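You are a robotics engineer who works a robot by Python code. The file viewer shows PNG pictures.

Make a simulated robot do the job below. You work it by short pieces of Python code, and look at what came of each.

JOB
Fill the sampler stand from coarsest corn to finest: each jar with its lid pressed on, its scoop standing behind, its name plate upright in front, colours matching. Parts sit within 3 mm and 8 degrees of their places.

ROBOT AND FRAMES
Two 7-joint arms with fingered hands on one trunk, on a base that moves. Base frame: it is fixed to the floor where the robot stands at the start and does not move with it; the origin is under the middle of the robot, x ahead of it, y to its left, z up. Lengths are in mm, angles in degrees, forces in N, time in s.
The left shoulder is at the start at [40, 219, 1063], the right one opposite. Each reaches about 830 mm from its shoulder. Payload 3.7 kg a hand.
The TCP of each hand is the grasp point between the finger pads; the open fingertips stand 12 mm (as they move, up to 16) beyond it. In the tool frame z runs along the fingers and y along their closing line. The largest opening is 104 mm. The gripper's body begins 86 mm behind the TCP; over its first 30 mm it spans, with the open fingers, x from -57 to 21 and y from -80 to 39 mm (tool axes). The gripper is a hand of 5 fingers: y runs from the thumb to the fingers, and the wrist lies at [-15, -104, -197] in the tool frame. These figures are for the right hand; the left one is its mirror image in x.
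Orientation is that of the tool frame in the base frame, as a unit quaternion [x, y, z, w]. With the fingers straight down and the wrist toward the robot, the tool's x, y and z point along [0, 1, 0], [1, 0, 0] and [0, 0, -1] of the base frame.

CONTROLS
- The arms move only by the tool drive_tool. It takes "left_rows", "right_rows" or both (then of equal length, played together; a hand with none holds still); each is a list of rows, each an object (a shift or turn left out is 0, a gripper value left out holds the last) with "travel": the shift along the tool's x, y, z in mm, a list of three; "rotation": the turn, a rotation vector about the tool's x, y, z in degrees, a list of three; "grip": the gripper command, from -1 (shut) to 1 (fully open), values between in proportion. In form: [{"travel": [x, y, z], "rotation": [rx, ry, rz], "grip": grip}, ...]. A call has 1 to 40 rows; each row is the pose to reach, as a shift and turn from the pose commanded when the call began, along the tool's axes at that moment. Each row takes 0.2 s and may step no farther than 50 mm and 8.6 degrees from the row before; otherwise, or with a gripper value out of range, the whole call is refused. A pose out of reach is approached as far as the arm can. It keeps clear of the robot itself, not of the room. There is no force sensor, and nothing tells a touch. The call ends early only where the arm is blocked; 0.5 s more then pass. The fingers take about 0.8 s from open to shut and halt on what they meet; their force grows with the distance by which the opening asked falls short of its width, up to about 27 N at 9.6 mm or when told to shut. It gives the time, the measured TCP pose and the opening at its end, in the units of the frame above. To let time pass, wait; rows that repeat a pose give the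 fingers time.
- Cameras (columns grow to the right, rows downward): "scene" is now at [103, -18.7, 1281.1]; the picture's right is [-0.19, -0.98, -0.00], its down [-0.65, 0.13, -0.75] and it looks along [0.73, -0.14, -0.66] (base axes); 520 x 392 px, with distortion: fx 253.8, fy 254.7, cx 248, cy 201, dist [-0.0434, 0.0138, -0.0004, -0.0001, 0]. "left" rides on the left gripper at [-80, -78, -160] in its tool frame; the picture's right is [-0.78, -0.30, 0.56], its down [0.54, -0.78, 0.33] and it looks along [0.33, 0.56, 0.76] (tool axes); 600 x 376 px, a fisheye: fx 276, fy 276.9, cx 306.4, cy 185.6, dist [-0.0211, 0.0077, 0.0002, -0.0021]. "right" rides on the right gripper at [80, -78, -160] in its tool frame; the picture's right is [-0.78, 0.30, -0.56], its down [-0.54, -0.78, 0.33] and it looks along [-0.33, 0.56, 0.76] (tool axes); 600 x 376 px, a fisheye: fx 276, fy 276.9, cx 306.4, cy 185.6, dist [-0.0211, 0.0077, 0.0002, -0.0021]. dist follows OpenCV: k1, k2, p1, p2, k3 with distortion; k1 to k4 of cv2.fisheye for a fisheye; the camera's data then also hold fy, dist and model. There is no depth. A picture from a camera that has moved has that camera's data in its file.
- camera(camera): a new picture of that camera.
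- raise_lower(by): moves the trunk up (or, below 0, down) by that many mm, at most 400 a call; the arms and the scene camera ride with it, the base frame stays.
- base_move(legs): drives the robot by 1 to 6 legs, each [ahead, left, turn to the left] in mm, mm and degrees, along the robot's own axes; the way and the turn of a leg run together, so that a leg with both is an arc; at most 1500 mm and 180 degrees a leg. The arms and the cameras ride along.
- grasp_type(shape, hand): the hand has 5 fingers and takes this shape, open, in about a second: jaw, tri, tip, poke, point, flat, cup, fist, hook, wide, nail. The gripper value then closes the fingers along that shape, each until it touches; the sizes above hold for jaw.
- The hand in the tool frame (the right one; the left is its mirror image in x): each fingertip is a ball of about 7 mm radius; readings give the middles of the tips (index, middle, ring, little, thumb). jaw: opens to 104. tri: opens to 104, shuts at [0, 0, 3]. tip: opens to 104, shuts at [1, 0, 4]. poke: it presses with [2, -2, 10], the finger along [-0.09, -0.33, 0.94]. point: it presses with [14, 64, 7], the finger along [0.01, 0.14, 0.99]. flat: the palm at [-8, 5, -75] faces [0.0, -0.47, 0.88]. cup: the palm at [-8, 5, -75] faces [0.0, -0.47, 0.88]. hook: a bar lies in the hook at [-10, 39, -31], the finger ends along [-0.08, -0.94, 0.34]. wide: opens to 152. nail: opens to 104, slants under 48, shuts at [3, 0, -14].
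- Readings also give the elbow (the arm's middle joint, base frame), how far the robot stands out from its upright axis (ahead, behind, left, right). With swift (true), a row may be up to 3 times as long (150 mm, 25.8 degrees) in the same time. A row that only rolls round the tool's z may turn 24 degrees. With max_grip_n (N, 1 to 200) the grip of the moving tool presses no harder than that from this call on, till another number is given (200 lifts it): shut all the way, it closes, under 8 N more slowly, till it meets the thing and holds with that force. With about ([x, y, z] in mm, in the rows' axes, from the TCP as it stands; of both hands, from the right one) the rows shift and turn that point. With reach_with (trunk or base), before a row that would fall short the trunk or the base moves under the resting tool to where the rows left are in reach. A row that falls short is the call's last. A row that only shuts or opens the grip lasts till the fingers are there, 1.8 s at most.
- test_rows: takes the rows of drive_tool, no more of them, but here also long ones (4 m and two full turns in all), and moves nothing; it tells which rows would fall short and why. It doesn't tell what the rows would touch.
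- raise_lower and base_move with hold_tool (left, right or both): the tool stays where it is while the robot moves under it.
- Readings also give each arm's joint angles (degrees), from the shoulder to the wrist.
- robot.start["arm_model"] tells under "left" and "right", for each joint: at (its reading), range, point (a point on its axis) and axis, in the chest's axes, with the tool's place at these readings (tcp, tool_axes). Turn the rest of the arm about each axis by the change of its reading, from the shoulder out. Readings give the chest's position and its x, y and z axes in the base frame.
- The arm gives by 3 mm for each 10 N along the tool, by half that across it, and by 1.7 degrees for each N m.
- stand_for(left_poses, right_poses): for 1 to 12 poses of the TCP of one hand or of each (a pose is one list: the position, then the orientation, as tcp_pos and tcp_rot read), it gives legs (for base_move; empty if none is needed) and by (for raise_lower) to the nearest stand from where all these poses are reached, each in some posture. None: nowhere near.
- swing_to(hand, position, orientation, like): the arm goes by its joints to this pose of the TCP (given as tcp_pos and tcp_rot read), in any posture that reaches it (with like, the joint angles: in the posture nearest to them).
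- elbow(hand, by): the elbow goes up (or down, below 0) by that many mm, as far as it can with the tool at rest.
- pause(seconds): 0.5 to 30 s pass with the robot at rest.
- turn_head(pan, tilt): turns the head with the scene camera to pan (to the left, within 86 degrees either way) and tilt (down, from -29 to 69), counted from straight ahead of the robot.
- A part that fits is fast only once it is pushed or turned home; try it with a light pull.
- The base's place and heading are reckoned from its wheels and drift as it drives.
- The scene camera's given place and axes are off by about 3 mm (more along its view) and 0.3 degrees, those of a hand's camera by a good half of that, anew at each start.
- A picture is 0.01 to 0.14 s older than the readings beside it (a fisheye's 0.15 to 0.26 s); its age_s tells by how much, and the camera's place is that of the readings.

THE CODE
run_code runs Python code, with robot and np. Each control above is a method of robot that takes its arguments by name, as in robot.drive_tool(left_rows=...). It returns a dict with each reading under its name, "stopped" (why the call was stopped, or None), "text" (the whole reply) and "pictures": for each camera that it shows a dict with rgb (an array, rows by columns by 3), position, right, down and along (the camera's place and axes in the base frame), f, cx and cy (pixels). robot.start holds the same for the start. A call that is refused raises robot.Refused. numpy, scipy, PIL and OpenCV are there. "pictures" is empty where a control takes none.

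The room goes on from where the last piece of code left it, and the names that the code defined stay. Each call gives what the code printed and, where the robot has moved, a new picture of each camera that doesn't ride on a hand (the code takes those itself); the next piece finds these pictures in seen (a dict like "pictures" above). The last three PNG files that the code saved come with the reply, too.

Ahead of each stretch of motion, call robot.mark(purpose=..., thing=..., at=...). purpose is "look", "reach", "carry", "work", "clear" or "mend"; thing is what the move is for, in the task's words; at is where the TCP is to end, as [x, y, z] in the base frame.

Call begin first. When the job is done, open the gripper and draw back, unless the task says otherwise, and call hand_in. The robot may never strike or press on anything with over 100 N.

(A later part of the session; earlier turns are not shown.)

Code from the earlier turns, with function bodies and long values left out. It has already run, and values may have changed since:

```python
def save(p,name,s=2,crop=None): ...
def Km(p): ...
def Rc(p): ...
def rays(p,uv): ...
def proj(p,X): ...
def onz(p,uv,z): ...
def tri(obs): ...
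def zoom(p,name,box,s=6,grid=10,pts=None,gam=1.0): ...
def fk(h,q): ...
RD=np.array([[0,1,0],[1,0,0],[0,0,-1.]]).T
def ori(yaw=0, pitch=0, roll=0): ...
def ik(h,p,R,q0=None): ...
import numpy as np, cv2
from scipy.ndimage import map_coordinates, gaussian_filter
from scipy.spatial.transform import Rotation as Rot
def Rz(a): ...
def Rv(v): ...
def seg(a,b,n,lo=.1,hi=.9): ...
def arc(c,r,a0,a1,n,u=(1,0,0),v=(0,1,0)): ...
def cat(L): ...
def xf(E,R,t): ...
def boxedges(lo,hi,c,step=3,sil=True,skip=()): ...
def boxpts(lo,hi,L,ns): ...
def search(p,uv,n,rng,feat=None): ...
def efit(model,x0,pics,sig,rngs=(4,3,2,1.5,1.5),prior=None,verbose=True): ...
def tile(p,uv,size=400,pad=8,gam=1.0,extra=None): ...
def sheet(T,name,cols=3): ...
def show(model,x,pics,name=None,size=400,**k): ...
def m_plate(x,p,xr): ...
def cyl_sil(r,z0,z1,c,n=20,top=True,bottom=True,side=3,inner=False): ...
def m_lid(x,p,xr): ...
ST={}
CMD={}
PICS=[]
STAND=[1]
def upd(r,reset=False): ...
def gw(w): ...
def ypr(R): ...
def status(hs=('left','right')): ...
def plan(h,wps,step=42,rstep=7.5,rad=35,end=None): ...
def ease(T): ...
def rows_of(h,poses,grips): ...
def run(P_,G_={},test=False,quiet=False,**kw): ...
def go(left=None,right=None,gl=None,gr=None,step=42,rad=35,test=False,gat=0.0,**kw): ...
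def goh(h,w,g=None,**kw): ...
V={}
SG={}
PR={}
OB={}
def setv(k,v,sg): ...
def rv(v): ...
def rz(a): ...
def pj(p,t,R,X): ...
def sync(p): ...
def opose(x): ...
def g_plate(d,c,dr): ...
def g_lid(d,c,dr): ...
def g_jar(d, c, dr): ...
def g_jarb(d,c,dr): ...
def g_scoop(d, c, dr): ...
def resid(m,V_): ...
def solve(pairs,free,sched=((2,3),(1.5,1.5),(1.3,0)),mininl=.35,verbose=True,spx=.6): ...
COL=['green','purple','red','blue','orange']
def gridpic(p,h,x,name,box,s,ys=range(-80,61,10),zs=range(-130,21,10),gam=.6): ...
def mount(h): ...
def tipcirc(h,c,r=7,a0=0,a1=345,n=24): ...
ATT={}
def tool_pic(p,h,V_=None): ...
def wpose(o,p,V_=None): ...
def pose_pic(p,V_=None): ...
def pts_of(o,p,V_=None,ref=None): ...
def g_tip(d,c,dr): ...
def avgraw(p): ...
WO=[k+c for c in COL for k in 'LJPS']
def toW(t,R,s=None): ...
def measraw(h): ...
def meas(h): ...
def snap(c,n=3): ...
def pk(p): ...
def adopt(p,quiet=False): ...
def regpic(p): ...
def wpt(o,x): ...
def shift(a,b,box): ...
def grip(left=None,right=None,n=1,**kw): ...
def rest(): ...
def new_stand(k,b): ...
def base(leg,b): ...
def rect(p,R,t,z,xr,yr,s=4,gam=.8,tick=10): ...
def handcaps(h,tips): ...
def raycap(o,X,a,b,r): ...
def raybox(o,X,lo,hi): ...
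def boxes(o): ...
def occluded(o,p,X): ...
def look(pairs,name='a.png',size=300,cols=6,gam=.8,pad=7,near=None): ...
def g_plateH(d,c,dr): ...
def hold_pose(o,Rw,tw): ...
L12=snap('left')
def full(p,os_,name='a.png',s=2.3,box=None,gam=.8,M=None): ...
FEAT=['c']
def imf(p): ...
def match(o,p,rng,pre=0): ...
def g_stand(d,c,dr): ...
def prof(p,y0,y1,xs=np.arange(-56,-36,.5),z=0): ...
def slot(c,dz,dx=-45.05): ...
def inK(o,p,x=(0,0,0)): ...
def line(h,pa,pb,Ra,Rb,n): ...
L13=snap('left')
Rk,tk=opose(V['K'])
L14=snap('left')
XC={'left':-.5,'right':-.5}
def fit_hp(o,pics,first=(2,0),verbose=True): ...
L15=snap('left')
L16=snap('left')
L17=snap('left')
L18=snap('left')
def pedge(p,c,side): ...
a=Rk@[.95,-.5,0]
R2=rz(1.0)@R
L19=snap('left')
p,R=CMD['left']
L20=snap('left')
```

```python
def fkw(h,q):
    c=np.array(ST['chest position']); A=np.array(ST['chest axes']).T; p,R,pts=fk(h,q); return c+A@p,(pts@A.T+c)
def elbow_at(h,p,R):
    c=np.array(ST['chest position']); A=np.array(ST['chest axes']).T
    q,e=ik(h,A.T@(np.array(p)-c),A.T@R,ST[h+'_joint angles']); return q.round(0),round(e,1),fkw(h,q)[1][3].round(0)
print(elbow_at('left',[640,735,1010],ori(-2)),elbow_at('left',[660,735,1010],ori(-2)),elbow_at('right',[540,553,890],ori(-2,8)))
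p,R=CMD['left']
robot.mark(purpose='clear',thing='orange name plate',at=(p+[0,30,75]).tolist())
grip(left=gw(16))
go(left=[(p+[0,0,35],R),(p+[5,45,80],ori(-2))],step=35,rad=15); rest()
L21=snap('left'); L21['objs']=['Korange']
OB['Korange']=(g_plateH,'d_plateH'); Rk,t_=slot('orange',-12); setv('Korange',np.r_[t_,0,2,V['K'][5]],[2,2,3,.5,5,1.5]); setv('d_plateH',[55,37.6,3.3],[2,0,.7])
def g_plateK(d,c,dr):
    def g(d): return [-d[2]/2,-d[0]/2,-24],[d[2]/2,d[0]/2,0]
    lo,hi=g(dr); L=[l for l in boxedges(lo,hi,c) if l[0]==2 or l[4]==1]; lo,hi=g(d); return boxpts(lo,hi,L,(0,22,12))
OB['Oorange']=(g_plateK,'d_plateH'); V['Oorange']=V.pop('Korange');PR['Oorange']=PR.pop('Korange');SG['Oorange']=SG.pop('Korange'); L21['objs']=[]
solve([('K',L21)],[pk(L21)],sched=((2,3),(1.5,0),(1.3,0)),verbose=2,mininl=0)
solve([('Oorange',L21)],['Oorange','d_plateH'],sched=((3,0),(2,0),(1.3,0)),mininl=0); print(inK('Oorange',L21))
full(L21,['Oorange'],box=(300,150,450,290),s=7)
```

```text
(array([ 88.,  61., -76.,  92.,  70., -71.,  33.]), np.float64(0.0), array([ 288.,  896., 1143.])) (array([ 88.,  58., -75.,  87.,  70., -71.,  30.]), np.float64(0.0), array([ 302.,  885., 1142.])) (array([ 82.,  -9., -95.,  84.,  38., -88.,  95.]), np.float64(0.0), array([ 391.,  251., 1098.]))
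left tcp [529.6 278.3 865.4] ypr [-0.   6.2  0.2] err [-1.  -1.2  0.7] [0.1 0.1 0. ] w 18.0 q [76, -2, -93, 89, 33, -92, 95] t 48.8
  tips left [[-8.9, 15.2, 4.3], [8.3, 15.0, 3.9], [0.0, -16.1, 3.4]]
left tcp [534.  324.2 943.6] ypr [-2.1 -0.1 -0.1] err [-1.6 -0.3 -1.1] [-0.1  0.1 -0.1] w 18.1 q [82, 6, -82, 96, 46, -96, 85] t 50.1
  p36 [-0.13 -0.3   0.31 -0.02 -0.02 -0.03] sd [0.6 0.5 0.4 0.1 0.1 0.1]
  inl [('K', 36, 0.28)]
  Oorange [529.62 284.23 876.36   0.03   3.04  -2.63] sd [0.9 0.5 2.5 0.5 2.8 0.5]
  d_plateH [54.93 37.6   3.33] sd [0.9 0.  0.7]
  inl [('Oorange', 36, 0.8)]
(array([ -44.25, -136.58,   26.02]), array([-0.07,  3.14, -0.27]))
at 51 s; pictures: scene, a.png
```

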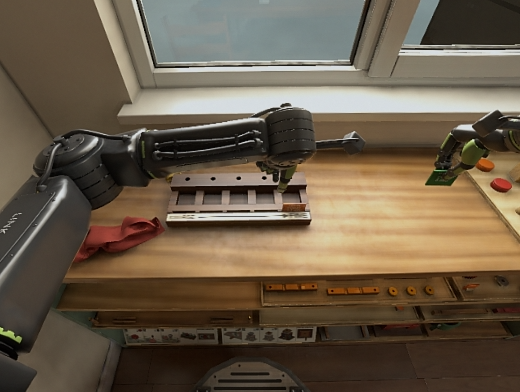

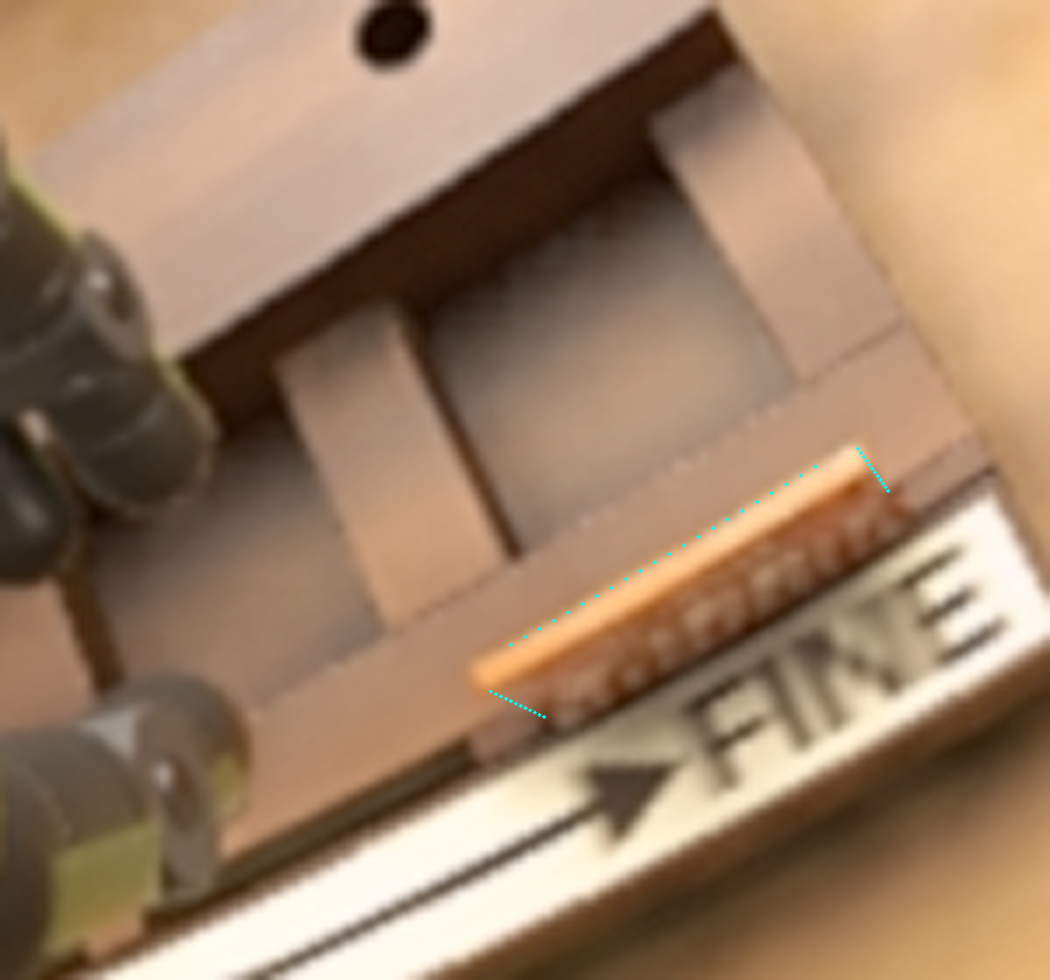

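```python
V['d_plate']=np.array([54.9,37.6,3.3])
def slot(c,dz,dx=-45.6):
    Rk,tk=opose(V['K']); y=(2-COL.index(c))*V['d_stand'][0]; return Rk,tk+Rk@[dx,y,V['d_plate'][1]+dz]
adopt(L21)
R21=snap('right'); R21['objs']=['HPgreen']; SG['HPgreen'][:]=[.15,1.5,1.0,1.2,8,1.2]; fit_hp('HPgreen',[R21],first=(3,0))
p,R=hold_pose('HPgreen',*slot('green',7)); print(p,ypr(R))
robot.mark(purpose='carry',thing='green name plate',at=p.tolist())
go(left=[([570,520,1000],None),([660,730,1010],None)],right=[([520,330,965],None),(p+[0,-25,45],R),(p,R)],step=44,rad=35); rest()
print(ST['left_elbow'],ST['stands out'])
R22=snap('right'); R22['objs']=['HPgreen']
solve([('K',R22)],[pk(R22)],sched=((2,3),(1.5,0),(1.3,0)),verbose=2,mininl=0); adopt(R22)
fit_hp('HPgreen',[R22]); print('bottom',*inK('HPgreen',R22,(0,0,-37.6)),pedge(R22,'green',1))
full(R22,['K','HPgreen'],box=(200,170,340,300),s=7)
sheet([rect(R22,Rk,tk,0,(-60,-15),(100,185),12,gam=.8,tick=5)],'b.png',1)
```

```text
left true tcp [535.2 324.5 943.9] ypr [-2.1 -0.  -0.1] vs cmd [-0.4 -0.  -0.9] [-0.1  0.  -0.1]
HPgreen [ 0.4 -1.   5.3  1.   6.4 -0.7]
[539.71 557.84 889.54] [-1.58  6.51 -1.05]
left tcp [ 660.5  729.3 1010.8] ypr [-2.1 -0.1 -0.2] err [ 0.5 -0.7  0.8] [-0.2  0.  -0. ] w 18.1 q [84, 56, -68, 87, 67, -74, 30] t 54.7
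right tcp [541.3 557.9 889.9] ypr [-1.4  6.5 -1.2] err [1.6 0.1 0.4] [-0.2  0.   0.2] w 0.1 q [76, -10, -89, 82, 33, -92, 88] t 54.7
[305.0, 881.7, 1133.9] [647.0, 355.0, 548.0, 279.0]
  p38 [-1.17 -0.11  0.21 -0.01 -0.06  0.03] sd [0.5 0.5 0.4 0.1 0.1 0.1]
  inl [('K', 38, 0.16)]
right true tcp [541.6 558.4 888.7] ypr [-1.4  6.4 -1.2] vs cmd [ 1.9  0.6 -0.9] [-0.1  0.1  0.2]
HPgreen [ 0.5 -0.6  5.1  1.4  7.1 -0.2]
bottom [-44.18 137.47   5.95] [0.2  0.76 0.69] [-43.1 -42.7 -42.6]
at 55 s; pictures: scene, a.png, b.png
```

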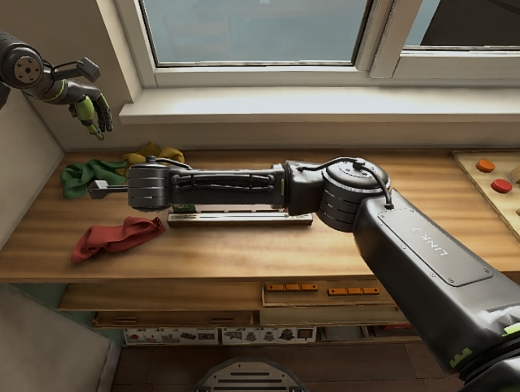

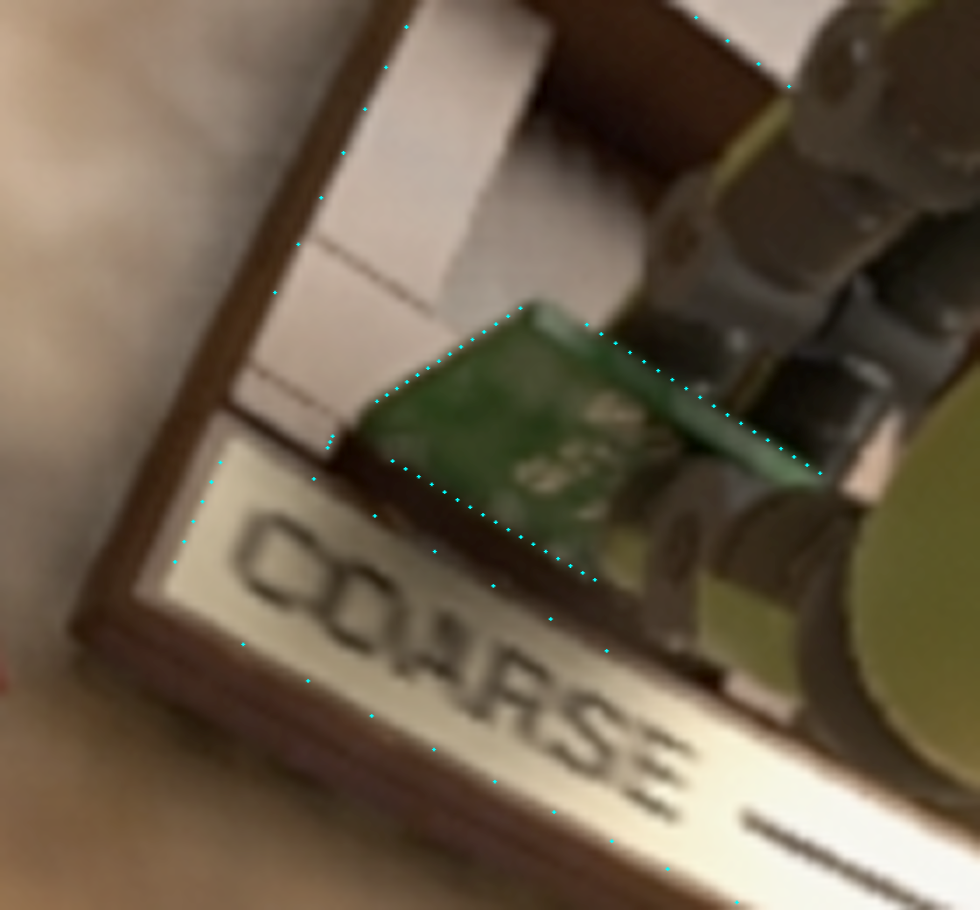

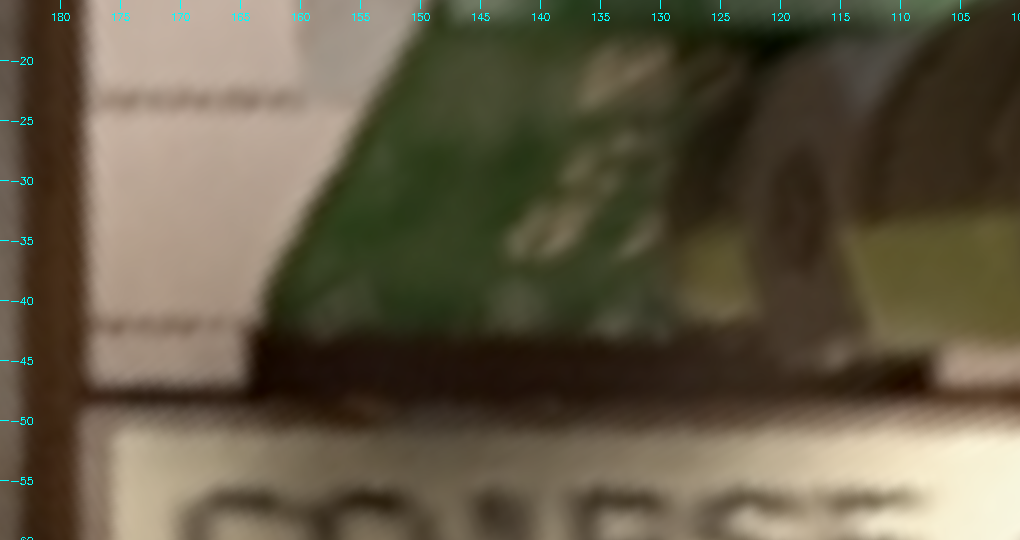

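```python
def slot(c,dz,dx=-45.75):
    Rk,tk=opose(V['K']); y=(2-COL.index(c))*68.0; return Rk,tk+Rk@[dx,y,V['d_plate'][1]+dz]
def seeK(h,objs,quiet=False):
    rest(); q=snap(h); q['objs']=list(objs)
    solve([('K',q)],[pk(q)],sched=((2,3),(1.5,0),(1.3,0)),verbose=0,mininl=0); 
    if not quiet: print('  K inl %.2f'%solve.M[0]['inl'],'pic corr',V[pk(q)].round(1))
    return q
p,R=hold_pose('HPgreen',*slot('green',1.8)); print(p-CMD['right'][0],ypr(R))
run({'right':[(p+[0,0,2],R),(p,R)]})
R23=seeK('right',['HPgreen']); adopt(R23)
fit_hp('HPgreen',[R23]); print('bottom',*inK('HPgreen',R23,(0,0,-37.6)),pedge(R23,'green',1))
sheet([rect(R23,Rk,tk,0,(-60,-15),(100,185),12,gam=.7,tick=5)],'b.png',1)
```

```text
[-2.04 -1.28 -4.15] [-2.06  7.2  -1.4 ]
right tcp [538.4 557.8 885.4] ypr [-2.4  7.5 -1.3] err [-1.1  0.7  0.9] [ 0.1 -0.3 -0.4] w 0.1 q [76, -10, -90, 83, 31, -93, 90] t 55.8
  K inl 0.92 pic corr [-0.9 -0.1 -0.2  0.  -0.1 -0. ]
right true tcp [538.4 557.4 884.1] ypr [-2.4  7.4 -1.3] vs cmd [-1.1  0.3 -0.4] [ 0.1 -0.2 -0.3]
HPgreen [ 0.4 -0.7  5.1  1.3  6.9 -0.2]
bottom [-46.67 136.24   1.42] [ 0.09 -0.37 -0.33] [-47.  -47.1 -47.3]
at 56 s; pictures: scene, b.png
```

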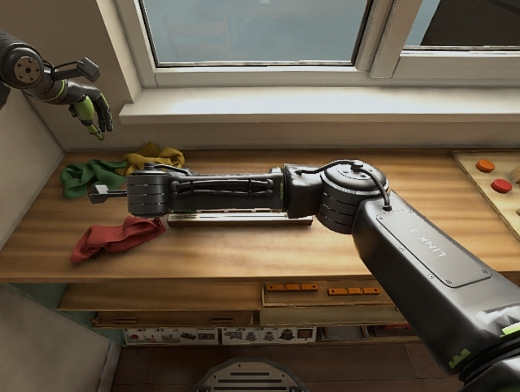

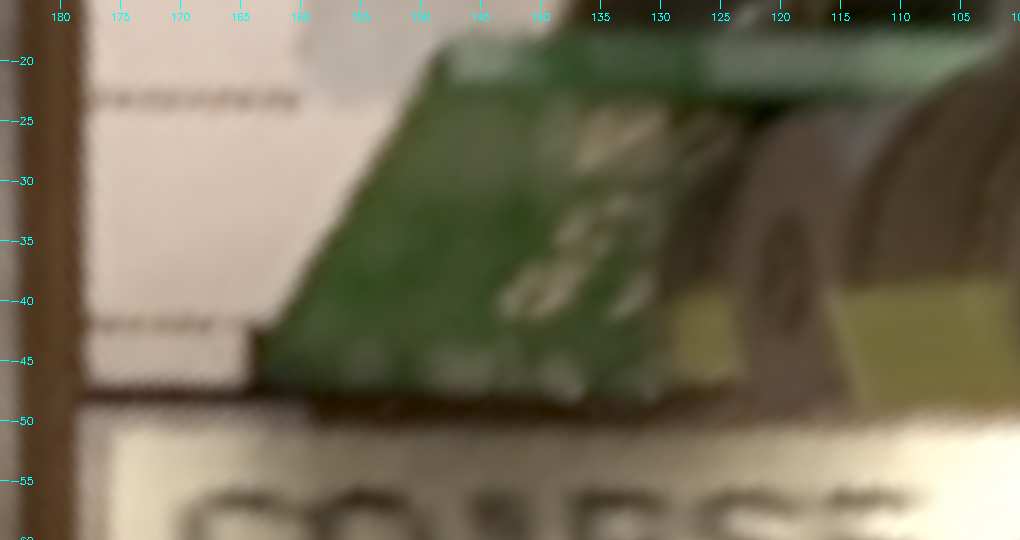

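```python
p,R=CMD['right']; a=Rk@[.7,-.3,0]
robot.mark(purpose='carry',thing='green name plate',at=(p+a+[0,0,-13]).tolist())
run({'right':[(p+a+[0,0,-.5],R),(p+a+[0,0,-3],R),(p+a+[0,0,-6],R)]})
R24=seeK('right',['HPgreen']); e=tool_pic(R24,'right')[0]-CMD['right'][0]; print(e)
sheet([full(p_,[],None,box=(230,195,300,260),s=6,gam=.6) for p_ in (R23,R24)],'a.png')
```

```text
right tcp [537.9 556.2 878.5] ypr [-2.4  7.5 -1.3] err [-1.2 -0.9  0.4] [-0.  -0.1 -0. ] w 0.1 q [75, -10, -90, 82, 31, -92, 90] t 57.2
  K inl 0.93 pic corr [-0.5 -0.1  0.1  0.  -0.  -0. ]
[-0.17 -0.35 -0.43]
at 58 s; pictures: scene, a.png
```

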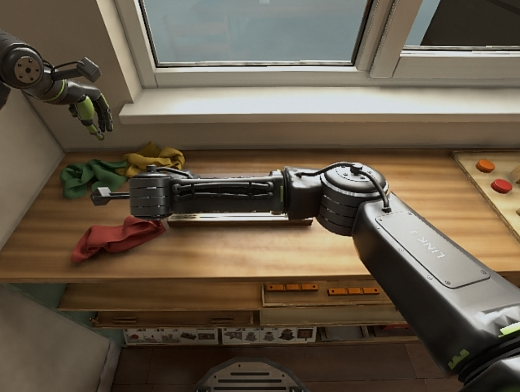

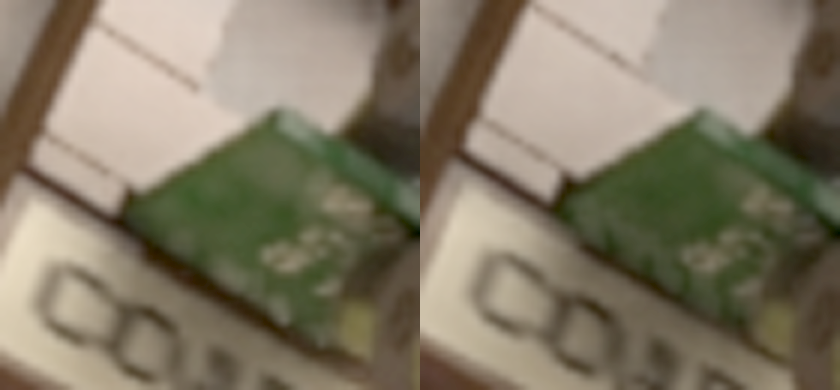

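```python
p,R=CMD['right']
run({'right':[(p+[.3,0,-4],R),(p+[.3,0,-7.3],R)]})
robot.mark(purpose='clear',thing='green name plate',at=[520,280,990])
grip(right=gw(18))
p,R=CMD['right']
go(left=[([600,660,1005],None),([545,590,1000],None)],right=[(p+[0,0,45],R),([535,480,975],ori(-2)),([520,250,1000],ori(-2))],step=44,rad=25); rest()
S25=snap('scene');L25=snap('left');R25=snap('right')
for q in (S25,L25,R25): q['objs']=[]
Rk,t_=slot('green',-12); OB['Ogreen']=(g_plateK,'d_plate'); OB['Oorange']=(g_plateK,'d_plate'); setv('Ogreen',np.r_[t_,0,0,V['K'][5]],[2,2,2,.5,5,1.5])
Rk,tk=opose(V['K'])
solve([('K',q) for q in (S25,L25,R25)],[pk(q) for q in (S25,L25,R25)],sched=((2,3),(1.5,0),(1.3,0)),verbose=0,mininl=0)
solve([(o,q) for o in('Ogreen','Oorange') for q in (S25,L25,R25)]+[('Oorange',L21)],['Ogreen','Oorange'],sched=((3,0),(2,0),(1.3,0)),mininl=0.2)
print(inK('Ogreen',S25),inK('Oorange',S25))
look([('Ogreen',L25),('Ogreen',S25),('Oorange',L25),('Oorange',R25),('Oorange',S25)],'a.png',350,5,pad=12)
```

```text
right tcp [539.1 556.9 873. ] ypr [-2.4  7.5 -1.3] err [-0.3 -0.2  2.2] [-0.  -0.1 -0. ] w 0.1 q [76, -10, -92, 82, 31, -91, 91] t 58.6
right tcp [540.5 557.2 871.9] ypr [-2.4  7.5 -1.3] err [1.1 0.1 1.1] [-0.  -0.1 -0. ] w 16.6 q [76, -10, -92, 82, 31, -91, 91] t 60.1
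  tips right [[8.8, 16.1, 3.3], [-7.8, 16.0, 4.2], [-1.0, -17.0, 3.7]]
left tcp [ 546.2  589.  1000.2] ypr [-2.1 -0.1 -0.2] err [ 1.2 -1.   0.2] [-0.2  0.  -0. ] w 18.1 q [84, 53, -72, 120, 60, -88, 64] t 62.7
right tcp [ 519.9  249.1 1001.8] ypr [-1.9  0.1 -0.1] err [-0.1 -0.9  1.8] [-0.1 -0.1  0.1] w 16.6 q [88, 46, -76, 120, 60, -89, 70] t 62.7
  Ogreen [541.41 556.06 874.06   0.02   5.07  -2.57] sd [0.3 0.2 1.  0.5 1.7 0.4]
  Oorange [530.73 284.23 872.83   0.02   7.01  -2.54] sd [0.3 0.2 0.9 0.4 1.7 0.4]
  inl [('Ogreen', 41, 0.52), ('Ogreen', 42, 0.91), ('Ogreen', 43, 0.7), ('Oorange', 41, 0.52), ('Oorange', 42, 0.43), ('Oorange', 43, 0.72), ('Oorange', 36, 0.83)]
(array([-43.66, 135.5 ,  23.83]), array([-0.17,  5.16, -0.21])) (array([ -43.14, -136.54,   22.48]), array([-0.26,  7.1 , -0.17]))
at 63 s; pictures: scene, a.png
```

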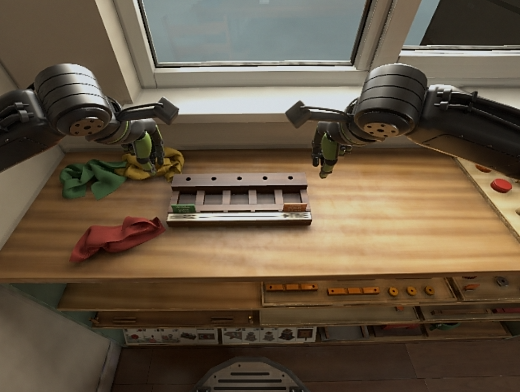

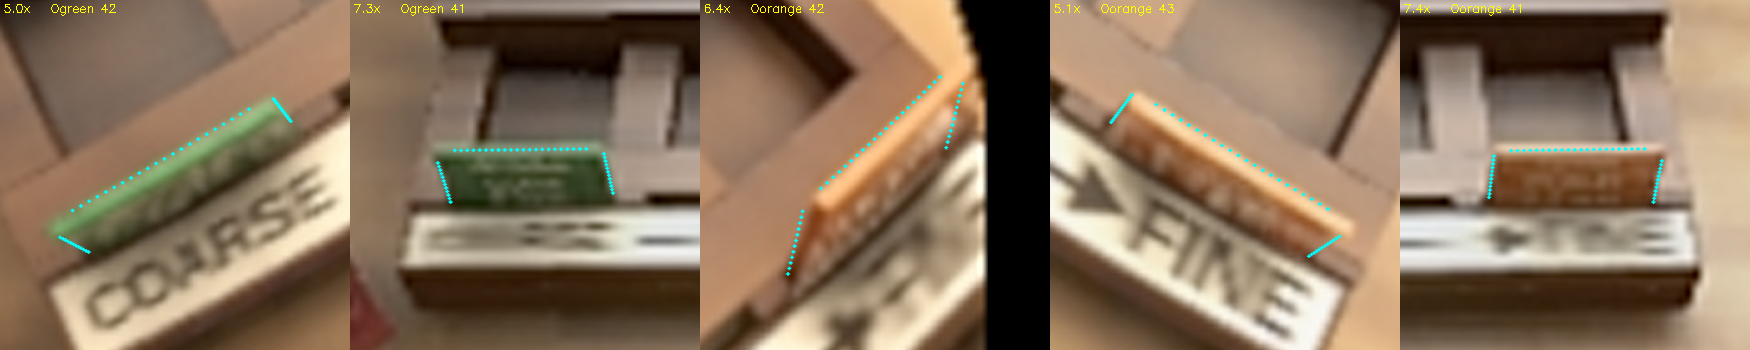

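```python
TRAY=[o for o in WO if o not in('Porange','Pgreen')]
def coarse(p,objs,rng=24):
    """search the stand's shift on a grid by edge strength in picture p"""
    k='s%d'%p['stand']; best=[]; FEAT[0]='y' if objs==['K'] else 'c'; f=imf(p); FEAT[0]='c'
    G=[(cv2.Sobel(gaussian_filter(f,(.7,.7,0)),-1,a,b,ksize=3)/8).astype(np.float32) for a,b in((1,0),(0,1))]
    X,T=cat([pts_of(o,p)[:2] for o in objs]); v0=V[k].copy()
    for th in(-1,-.5,0,.5,1):
      for dx in np.arange(-rng,rng+1,2.):
        for dy in np.arange(-rng,rng+1,2.):
            V[k]=v0+[dx,dy,th]; t,R=pose_pic(p); uv=pj(p,t,R,X); tt=pj(p,t,R,X+.2*T)-uv; tt/=np.linalg.norm(tt,axis=1,keepdims=True)
            q=uv[None].astype(np.float32); gx,gy=[cv2.remap(g,q[...,0],q[...,1],cv2.INTER_LINEAR)[0] for g in G]
            best.append((np.sqrt(np.minimum(np.linalg.norm(gx*tt[:,1:]-gy*tt[:,:1],axis=1),30)).mean(),dx,dy,th))
    b=max(best); V[k]=v0+b[1:]; return b
def localize(objs,others=()):
    rest(); Q=[snap(c) for c in('scene','left','right')]
    for q in Q: q['objs']=[o for o in objs if o!='K']+list(others)
    Q[0]['sib']={'left':Q[1],'right':Q[2]}
    b=coarse(Q[0],objs); k='s%d'%STAND[0]
    M=solve([(o,q) for o in objs for q in Q],[k]+[pk(q) for q in Q],sched=((2,3),(1.5,1),(1.3,0)),verbose=0,mininl=.4)
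    print('coarse',np.round(b,1),k,V[k].round(1),'pairs',len(M),'inl %.2f'%np.mean([m['inl'] for m in M]),[V[pk(q)].round(1).tolist() for q in Q])
    for h in CMD: CMD[h]=meas(h)
    adopt(Q[1],True);adopt(Q[2],True); return Q
robot.mark(purpose='reach',thing='purple and blue name plates',at=[500,-400,1000])
base([-3,-963,.8],[500,-520,0])
Q=localize(TRAY); print(CMD['left'][0],CMD['right'][0])
```

```text
[6.3, -544.0, -1.5] 68.7
coarse [ 4.7 -2.   0.   0. ] s3 [-1.8 -0.9 -0.1] pairs 46 inl 0.93 [[-0.2, 0.0, 0.4, -0.0, -0.0, -0.0], [-0.6, -1.0, -0.6, -0.0, 0.2, -0.1], [0.2, 0.3, -1.3, -0.1, -0.0, -0.1]]
[ 494.41 -363.38 1001.46] [ 475.68 -704.47 1001.3 ]
at 69 s; pictures: scene
```

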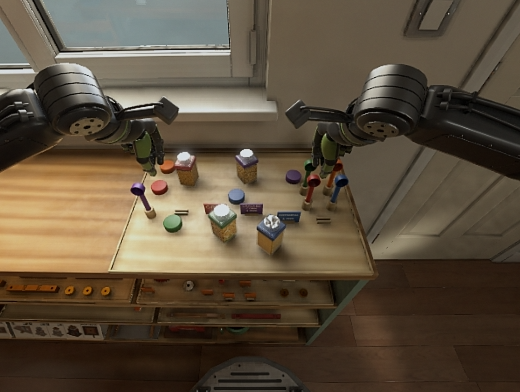

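```python
def seeT(h,objs=None,others=(),pause=True):
    if pause: rest()
    objs=TRAY if objs is None else objs
    q=snap(h); q['objs']=list(objs)+list(others)
    M=solve([(o,q) for o in objs],[pk(q)],sched=((2,3),(1.5,0),(1.3,0)),verbose=0,mininl=.45)
    print('  pairs',len(M),'inl %.2f'%np.mean([m['inl'] for m in M]),'pic corr',V[pk(q)].round(1)); return q
def attach(o,name,h,g,d,sig,pose=None):
    t,R=pose or CMD[h]; U=R@RD.T; Ro,to=opose(V[o]); Rr=U.T@Ro
    yaw=np.degrees(np.arctan2(Rr[1,0]-Rr[0,1],Rr[0,0]+Rr[1,1])); v=np.degrees(Rot.from_matrix(Rr@rz(-yaw)).as_rotvec())
    OB[name]=(g,d); ATT[name]=h; setv(name,np.r_[U.T@(to-t),v[0],v[1],yaw],sig)
    if o in TRAY: TRAY.remove(o)
def pick_plate(h,c,other={},pitch=6.5,dy=0):
    o='P'+c; p=wpt(o,[.3,dy,-5.5]); R=ori(V[o][5],pitch); ax=R[:,2]
    robot.mark(purpose='reach',thing=c+' name plate',at=p.tolist())
    go(**{h:[(p-ax*110,R),(p-ax*30,R)],'g'+h[0]:gw(20)},**other,step=42,rad=22)
    q=seeT(h); adopt(q)
    run({h:[(p-ax*13,R),(p-ax*3,R),(p,R)]},quiet=True)
    grip(**{h:-1},max_grip_n=12)
    attach(o,'HP'+c,h,g_plateH,'d_plate',[.15,1.5,1.0,1.2,8,1.2])
    robot.mark(purpose='carry',thing=c+' name plate',at=(p+[0,0,135]).tolist())
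    return p,R
p,R=pick_plate('right','blue')
go(right=[(p+[0,0,14],R),(p-R[:,2]*50+[0,0,10],R)],step=12,rad=3)
q=seeT('right',others=['HPblue']); fit_hp('HPblue',[q],first=(3,0)); full(q,['HPblue'],box=(220,170,360,290),s=5)
```

```text
right tcp [ 463.5 -650.6  892.4] ypr [-2.1  6.2 -0.2] err [-0.3  1.4 -0.3] [-0.2  0.3  0.3] w 18.0 q [76, 38, -88, 124, 34, -88, 87] t 70.7
  pairs 10 inl 0.91 pic corr [ 0.2  0.4 -0.9 -0.1 -0.   0. ]
right true tcp [ 462.9 -651.7  892.4] ypr [-2.1  6.2 -0.2] vs cmd [-0.9  0.3 -0.4] [-0.2  0.3  0.3]
right tcp [ 468.4 -651.6  863.1] ypr [-2.7  6.8  0.3] err [1.2 0.5 0.2] [ 0.3 -0.3 -0.2] w 0.1 q [73, 38, -91, 122, 28, -85, 89] t 73.7
  tips right [[8.9, 7.3, 4.1], [-9.0, 5.9, 3.8], [-0.2, -7.8, 2.7]]
right tcp [ 462.3 -651.2  921.7] ypr [-2.7  6.8  0.3] err [ 0.8  0.7 -0.9] [ 0.3 -0.3 -0.2] w 0.1 q [79, 38, -86, 126, 37, -90, 87] t 75.5
  pairs 10 inl 0.97 pic corr [-0.4 -0.2 -0.9 -0.1  0.   0. ]
HPblue [ 0.8 -1.1  6.2  0.8  7.7 -0.6]
at 76 s; pictures: scene, a.png
```

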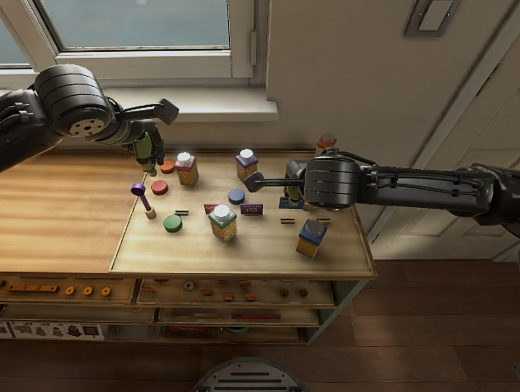

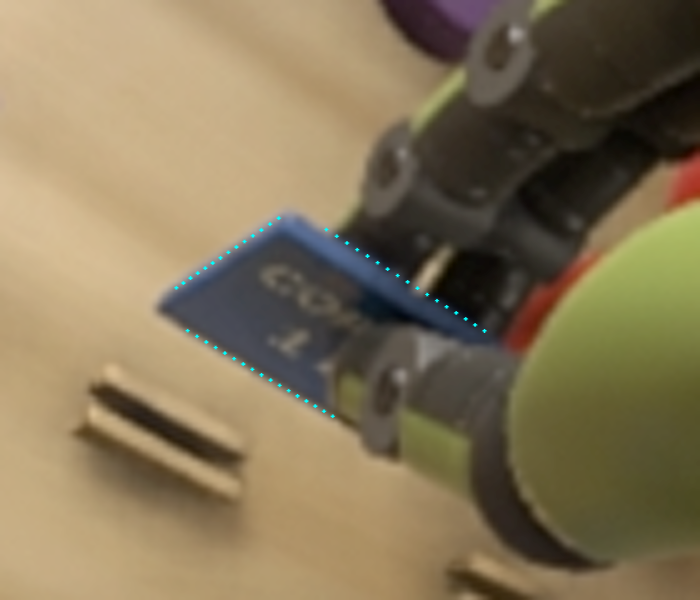

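```python
print([(p_['id'],p_['cam']) for p_ in PICS[-6:]])
Sx=snap('scene')
sheet([full(p_,[],None,s=1.3) for p_ in (Q[2],PICS[-3],PICS[-2])],'a.png',2)
sheet([full(p_,[],None,box=(190,160,380,290),s=4) for p_ in (Q[0],Sx)],'b.png',2)
```

```text
[(43, 'right'), (44, 'scene'), (45, 'left'), (46, 'right'), (47, 'right'), (48, 'right')]
at 76 s; pictures: a.png, b.png
```

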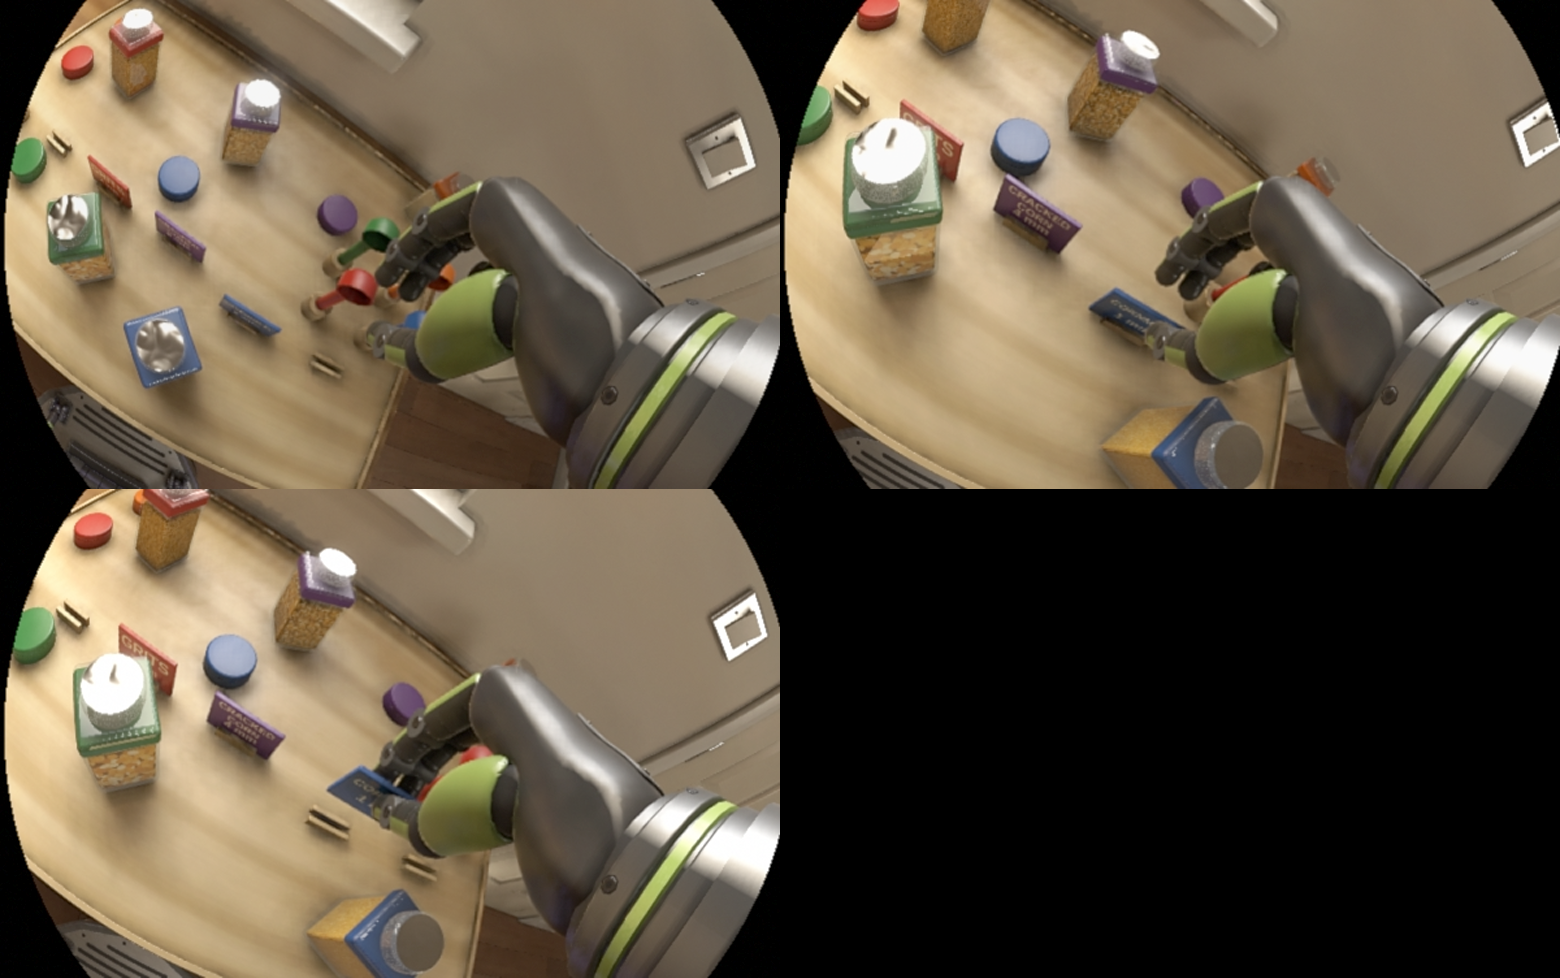

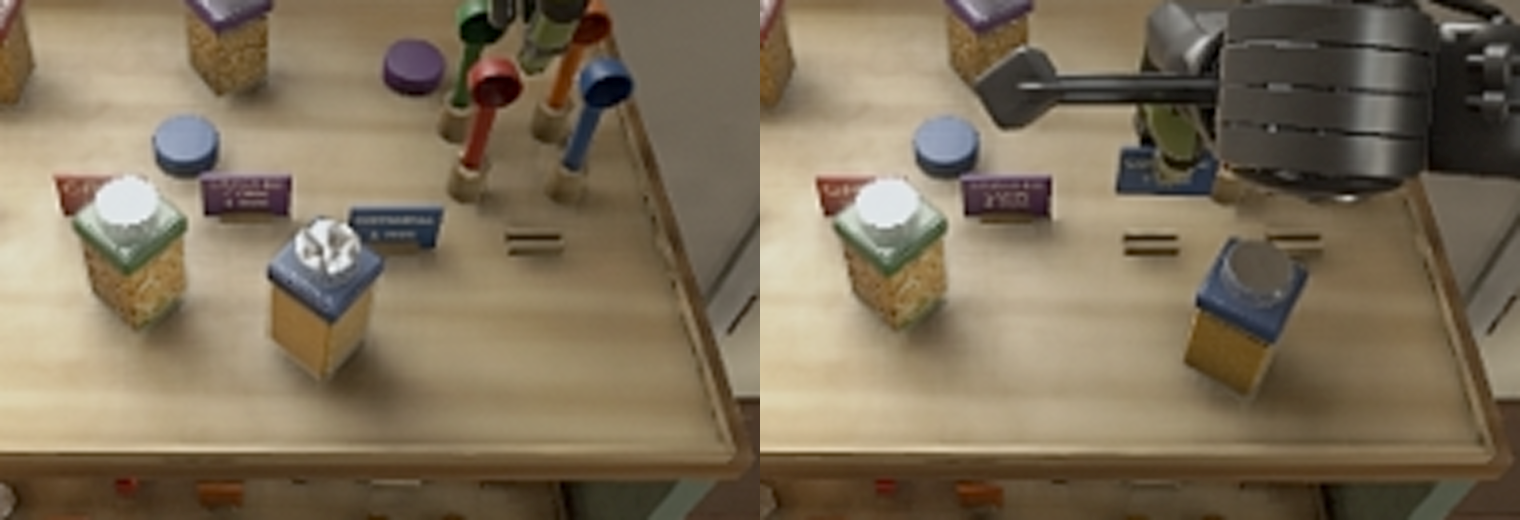

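```python
qa,qb=PICS[47],PICS[48]; Sx['objs']=list(TRAY)
X=tri([(Sx,(190+1258/4-190,160+268/4)),(qb,(415/1.3,(942-489)/1.3))])[0]; print(X)
a=onz(Sx,[((1198-760)/4+190,160+302/4),((1275-760)/4+190,160+327/4)],905); d=a[1]-a[0]; yw=(np.degrees(np.arctan2(d[1],d[0]))+45)%90-45; print(yw)
ZZ={'L':844.0,'J':921.7,'P':868.2,'S':931.2}
setv('Jblue',[X[0],X[1],921.9,0,0,yw],[6,6,.5,0,0,8])
solve([('Jblue',q_) for q_ in (qa,qb,Sx)],['Jblue'],sched=((3,5),(2,2),(1.3,0)),mininl=.2)
def audit(Qs,objs=None):
    out={}
    for o in objs or TRAY:
        v=[m['inl'] for m in (match(o,q,1.5) for q in Qs) if m and m['vis'].sum()>15]; out[o]=round(max(v),2) if v else None
    return out
Lx=snap('left'); Lx['objs']=list(TRAY); solve([(o,Lx) for o in TRAY],[pk(Lx)],verbose=0)
print(audit([Sx,qb,Lx]))
look([('Jblue',q_) for q_ in (qa,qb,Sx)],'a.png',400,3)
```

```text
[ 389.49 -688.91  916.71]
-23.693723889112107
  Jblue [ 388.71 -687.97  921.15    0.      0.    -33.73] sd [0.1 0.2 0.2 0.  0.  0.4]
  inl [('Jblue', 47, 0.48), ('Jblue', 48, 0.47), ('Jblue', 49, 0.62)]
{'Lgreen': 1.0, 'Jgreen': 0.97, 'Sgreen': 1.0, 'Lpurple': 1.0, 'Jpurple': 0.97, 'Ppurple': 1.0, 'Spurple': 0.98, 'Lred': 1.0, 'Jred': 0.93, 'Pred': 1.0, 'Sred': None, 'Lblue': 1.0, 'Jblue': 0.73, 'Sblue': None, 'Lorange': 0.96, 'Jorange': 0.63, 'Sorange': None}
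at 76 s; pictures: a.png
```

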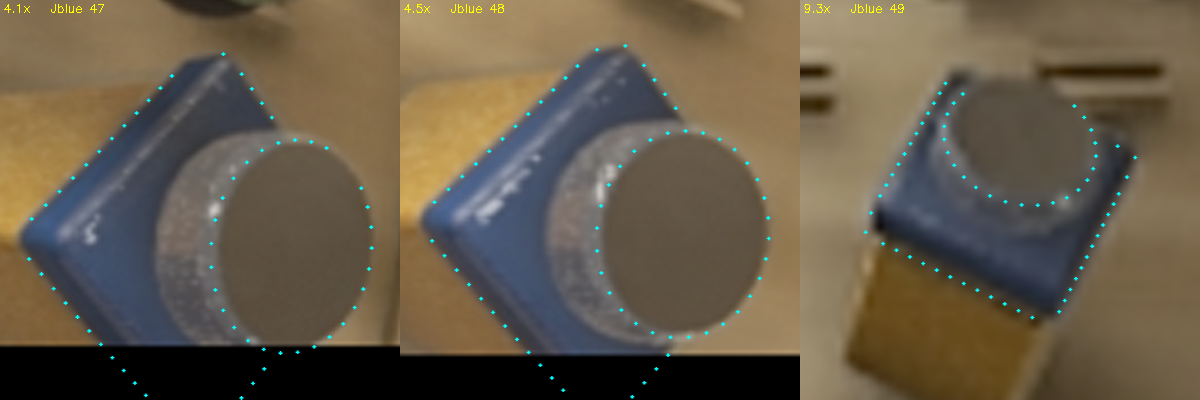

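```python
adopt(qb); adopt(Lx)
pr,Rr_=CMD['right']
p,R=pick_plate('left','purple',other={'right':[(pr-Rr_[:,2]*70,None),([455,-860,1000],None)]})
go(left=[(p+[0,0,14],R),(p-R[:,2]*50+[0,0,10],R)],step=12,rad=3)
q=seeT('left',others=['HPpurple']); fit_hp('HPpurple',[q],first=(3,0)); full(q,['HPpurple'],box=(260,170,400,290),s=5)
Sx=snap('scene'); Sx['objs']=list(TRAY); Rx=snap('right'); Rx['objs']=list(TRAY);solve([(o,Rx) for o in TRAY],[pk(Rx)],verbose=0); print(audit([Sx,q,Rx]))
```

```text
right true tcp [ 462.  -651.2  922.7] ypr [-2.7  6.7  0.3] vs cmd [0.5 0.7 0.1] [ 0.3 -0.2 -0.3]
left true tcp [ 494.3 -362.9 1001.2] ypr [-0.9 -0.2 -0.2] vs cmd [-0.1  0.5 -0.3] [-0.  -0.1 -0. ]
left tcp [ 492.  -563.3  892. ] ypr [-2.2  6.5 -0. ] err [ 0.7  0.  -0.5] [-0.   0.   0.3] w 21.2 q [76, 19, -88, 109, 33, -91, 88] t 78.8
right tcp [ 455.2 -858.3  999.4] ypr [-2.7  6.7  0.4] err [ 0.2  1.7 -0.6] [ 0.1 -0.   0. ] w 0.1 q [82, 76, -72, 127, 60, -72, 55] t 78.8
  pairs 10 inl 0.80 pic corr [ 0.7 -0.7 -1.4 -0.2 -0.  -0.1]
left true tcp [ 491.1 -563.8  892.5] ypr [-2.   6.4 -0. ] vs cmd [-0.2 -0.4  0. ] [0.  0.1 0.5]
left tcp [ 494.7 -562.6  863.2] ypr [-2.6  6.5 -0. ] err [-0.   0.9  0.5] [-0.   0.  -0.2] w 0.9 q [73, 19, -90, 107, 30, -88, 88] t 82.0
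  tips left [[-8.8, 7.1, 2.6], [8.8, 4.1, 4.1], [0.3, -9.3, 2.1]]
left tcp [ 487.3 -562.2  922.3] ypr [-2.6  6.5 -0. ] err [-1.8  1.1 -0. ] [-0.   0.  -0.2] w 1.1 q [78, 20, -85, 111, 36, -93, 86] t 83.9
  pairs 10 inl 0.84 pic corr [-0.3 -1.  -0.7 -0.2  0.  -0.1]
HPpurple [ 0.1  0.2  3.7 -2.   6.2  1.9]
{'Lgreen': 1.0, 'Jgreen': 0.95, 'Sgreen': 0.88, 'Lpurple': 1.0, 'Jpurple': 0.83, 'Spurple': 0.66, 'Lred': 0.43, 'Jred': 0.31, 'Pred': 1.0, 'Sred': 0.88, 'Lblue': 0.71, 'Jblue': 0.87, 'Sblue': 0.88, 'Lorange': 0.24, 'Jorange': 0.95, 'Sorange': 0.93}
at 84 s; pictures: scene, a.png
```

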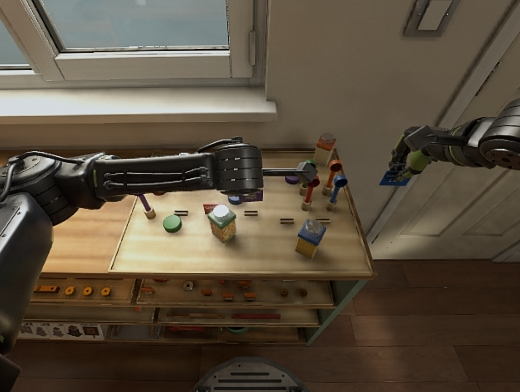

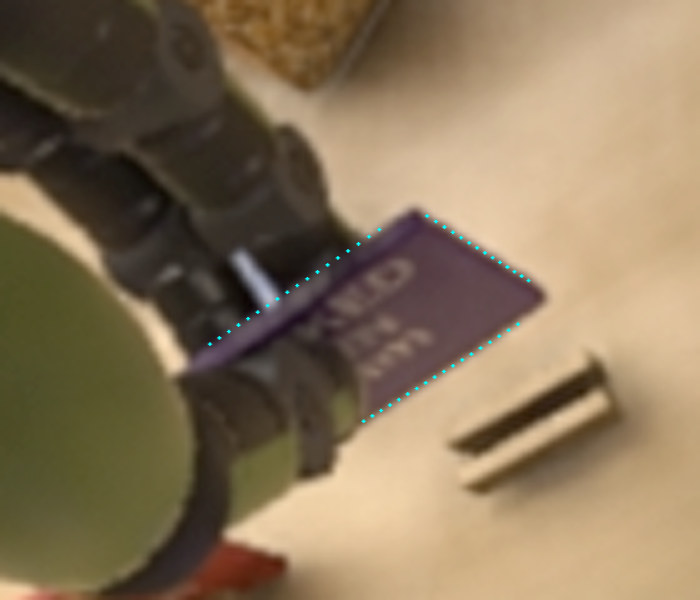

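```python
SG['HPpurple'][3:]=[1.5,8,6]; V['HPpurple'][5]=6; fit_hp('HPpurple',[q],first=(3,0))
adopt(q); p,R=CMD['left']
robot.mark(purpose='carry',thing='purple and blue name plates',at=[530,480,995])
go(left=[(p+[0,0,45],None),([490,-515,995],None)],step=42,rad=20)
base([12,995,-.6],[560,420,0])
Q=localize(['K'],['Ogreen','Oorange','HPpurple','HPblue']); print(CMD['left'][0],CMD['right'][0])
SG['HPblue'][3:]=[1.5,8,4]
fit_hp('HPpurple',[Q[1]],first=(3,0)); fit_hp('HPblue',[Q[2]],first=(3,0))
look([('HPpurple',q),('HPpurple',Q[1]),('HPpurple',Q[0]),('HPblue',Q[2]),('HPblue',Q[0])],'a.png',350,5,gam=.6)
```

```text
HPpurple [ 0.1  0.4  3.6 -1.9  6.3  2.8]
left true tcp [ 487.2 -561.8  923.6] ypr [-2.5  6.3 -0. ] vs cmd [-1.8  1.4  1.2] [-0.   0.2 -0.1]
left tcp [ 490.  -517.   995.6] ypr [-2.6  6.5 -0. ] err [-0.  -2.   0.6] [-0.  -0.1 -0.1] w 1.1 q [85, 27, -78, 116, 46, -96, 81] t 86.1
[37.5, 423.1, -1.4] 91.4
coarse [ 4.7 10.   0.  -1. ] s4 [10.8 -1.3 -0.3] pairs 3 inl 0.92 [[-0.3, 0.1, -0.4, -0.1, -0.1, 0.1], [-0.0, -0.4, 0.5, -0.1, -0.0, -0.0], [0.2, 0.3, -0.2, -0.0, -0.1, 0.0]]
[533.73 456.46 994.3 ] [500.55 114.26 998.96]
HPpurple [ 0.3  0.3  3.9 -2.5  7.4  2.4]
HPblue [ 0.8 -1.5  6.2  0.9  7.9 -0.5]
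at 92 s; pictures: scene, a.png
```

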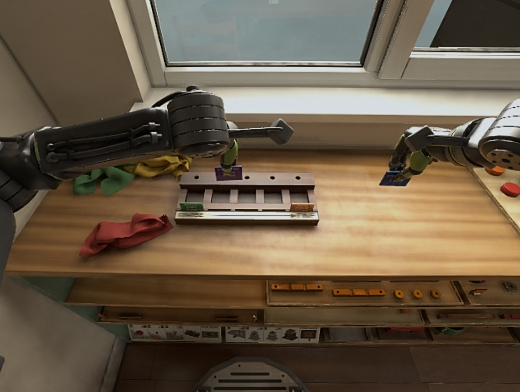

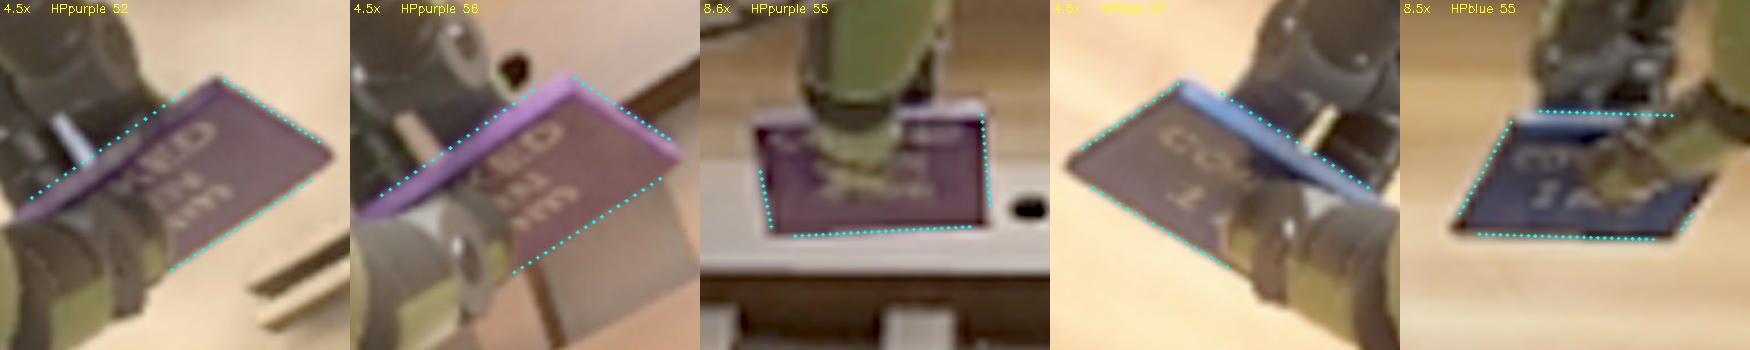

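```python
def scopy(S,sig=2.5):
    c={k:v for k,v in S.items()}; c['id']=len(PICS); PICS.append(c); setv(pk(c),V[pk(S)],[sig]*3+[0]*3); return c
def fit_hp(o,pics,first=(2,0),verbose=True,S=None):
    h=ATT[o]; ex=[]
    if S is not None: c=scopy(S); pics=list(pics)+[c]; ex=[pk(c)]
    for it in range(3):
        x=V[o]; PR[o][0]=XC[h]+(x[2]+3)*np.tan(np.radians(x[4])); SG[o][0]=.15
        solve([(o,p) for p in pics],[o]+ex,sched=((first if it==0 else (1.4,0)),(1.3,0)),mininl=0,verbose=0)
    if verbose: print(o,V[o].round(1),'sd',solve.sd[o].round(1))
fit_hp('HPpurple',[Q[1]],S=Q[0]); fit_hp('HPblue',[Q[2]],S=Q[0])
for o in('HPpurple','HPblue'): PR[o][1:]=V[o][1:]; SG[o][1:]=[1,.7,.6,4,1]
def over_slot(h,c,other={},via=[]):
    o='HP'+c; p,R=hold_pose(o,*slot(c,3.5)); robot.mark(purpose='carry',thing=c+' name plate',at=p.tolist())
    go(**{h:via+[(p+[0,0,45],R),(p+[0,0,10],R),(p,R)]},**other,step=40,rad=12)
    return check_slot(h,c)
def check_slot(h,c):
    o='HP'+c; q=seeK(h,KO+[o]); adopt(q); fit_hp(o,[q]); b,a=inK(o,q,(0,0,-37.6)); y0=(2-COL.index(c))*68.; sd=1 if h=='right' else -1
    print('bottom err',(b-[-45.75,y0,0]).round(1),a.round(1),pedge(q,c,sd))
    Rk,tk=opose(V['K']); sheet([rect(q,Rk,tk,0,(-60,-15),(y0-42,y0+42),11,gam=.7,tick=5)],'b.png',1); return q
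KO=['Ogreen','Oorange']
def boxes(o):
    k=o[0] if o[0]!='H' else o[1]
    return {'P':[([-2.5,-28.5,-38],[2.5,28.5,1])],'O':[([-2.5,-28.5,-26],[2.5,28.5,1])],'L':[([-21,-21,-15],[21,21,1])],'J':[([-23.5,-23.5,-92],[23.5,23.5,-14]),([-18,-18,-15],[18,18,1])],'S':[([-9,-14,-14],[8,14,14]),([-6,-6,-100],[6,6,0])]}.get(k,[])
q=over_slot('left','purple')
```

```text
HPpurple [ 0.3  0.1  3.9 -1.7  7.5  2.9] sd [0.1 0.3 0.4 0.8 0.3 0.7]
HPblue [ 0.8 -1.6  6.2  1.3  8.  -0.4] sd [0.1 0.2 0.4 0.6 0.3 0.6]
left tcp [537.9 487.6 888.3] ypr [-5.7  7.5  1.7] err [ 1.2 -1.1  0.9] [ 0.   0.1 -0.2] w 1.7 q [73, 34, -86, 118, 31, -84, 80] t 94.0
  K inl 0.90 pic corr [ 0.   0.7  0.2  0.   0.  -0. ]
left true tcp [537.  488.3 888.3] ypr [-5.6  7.5  1.7] vs cmd [ 0.3 -0.4  0.9] [ 0.   0.1 -0.2]
HPpurple [ 0.4  0.7  3.1 -1.7  9.3  0.9] sd [0.1 0.2 0.3 0.5 0.3 0.5]
bottom err [-0.6  0.3  3.6] [ 0.1  1.8 -2.2] [-40.1 -43.8 -42. ]
at 95 s; pictures: scene, b.png
```

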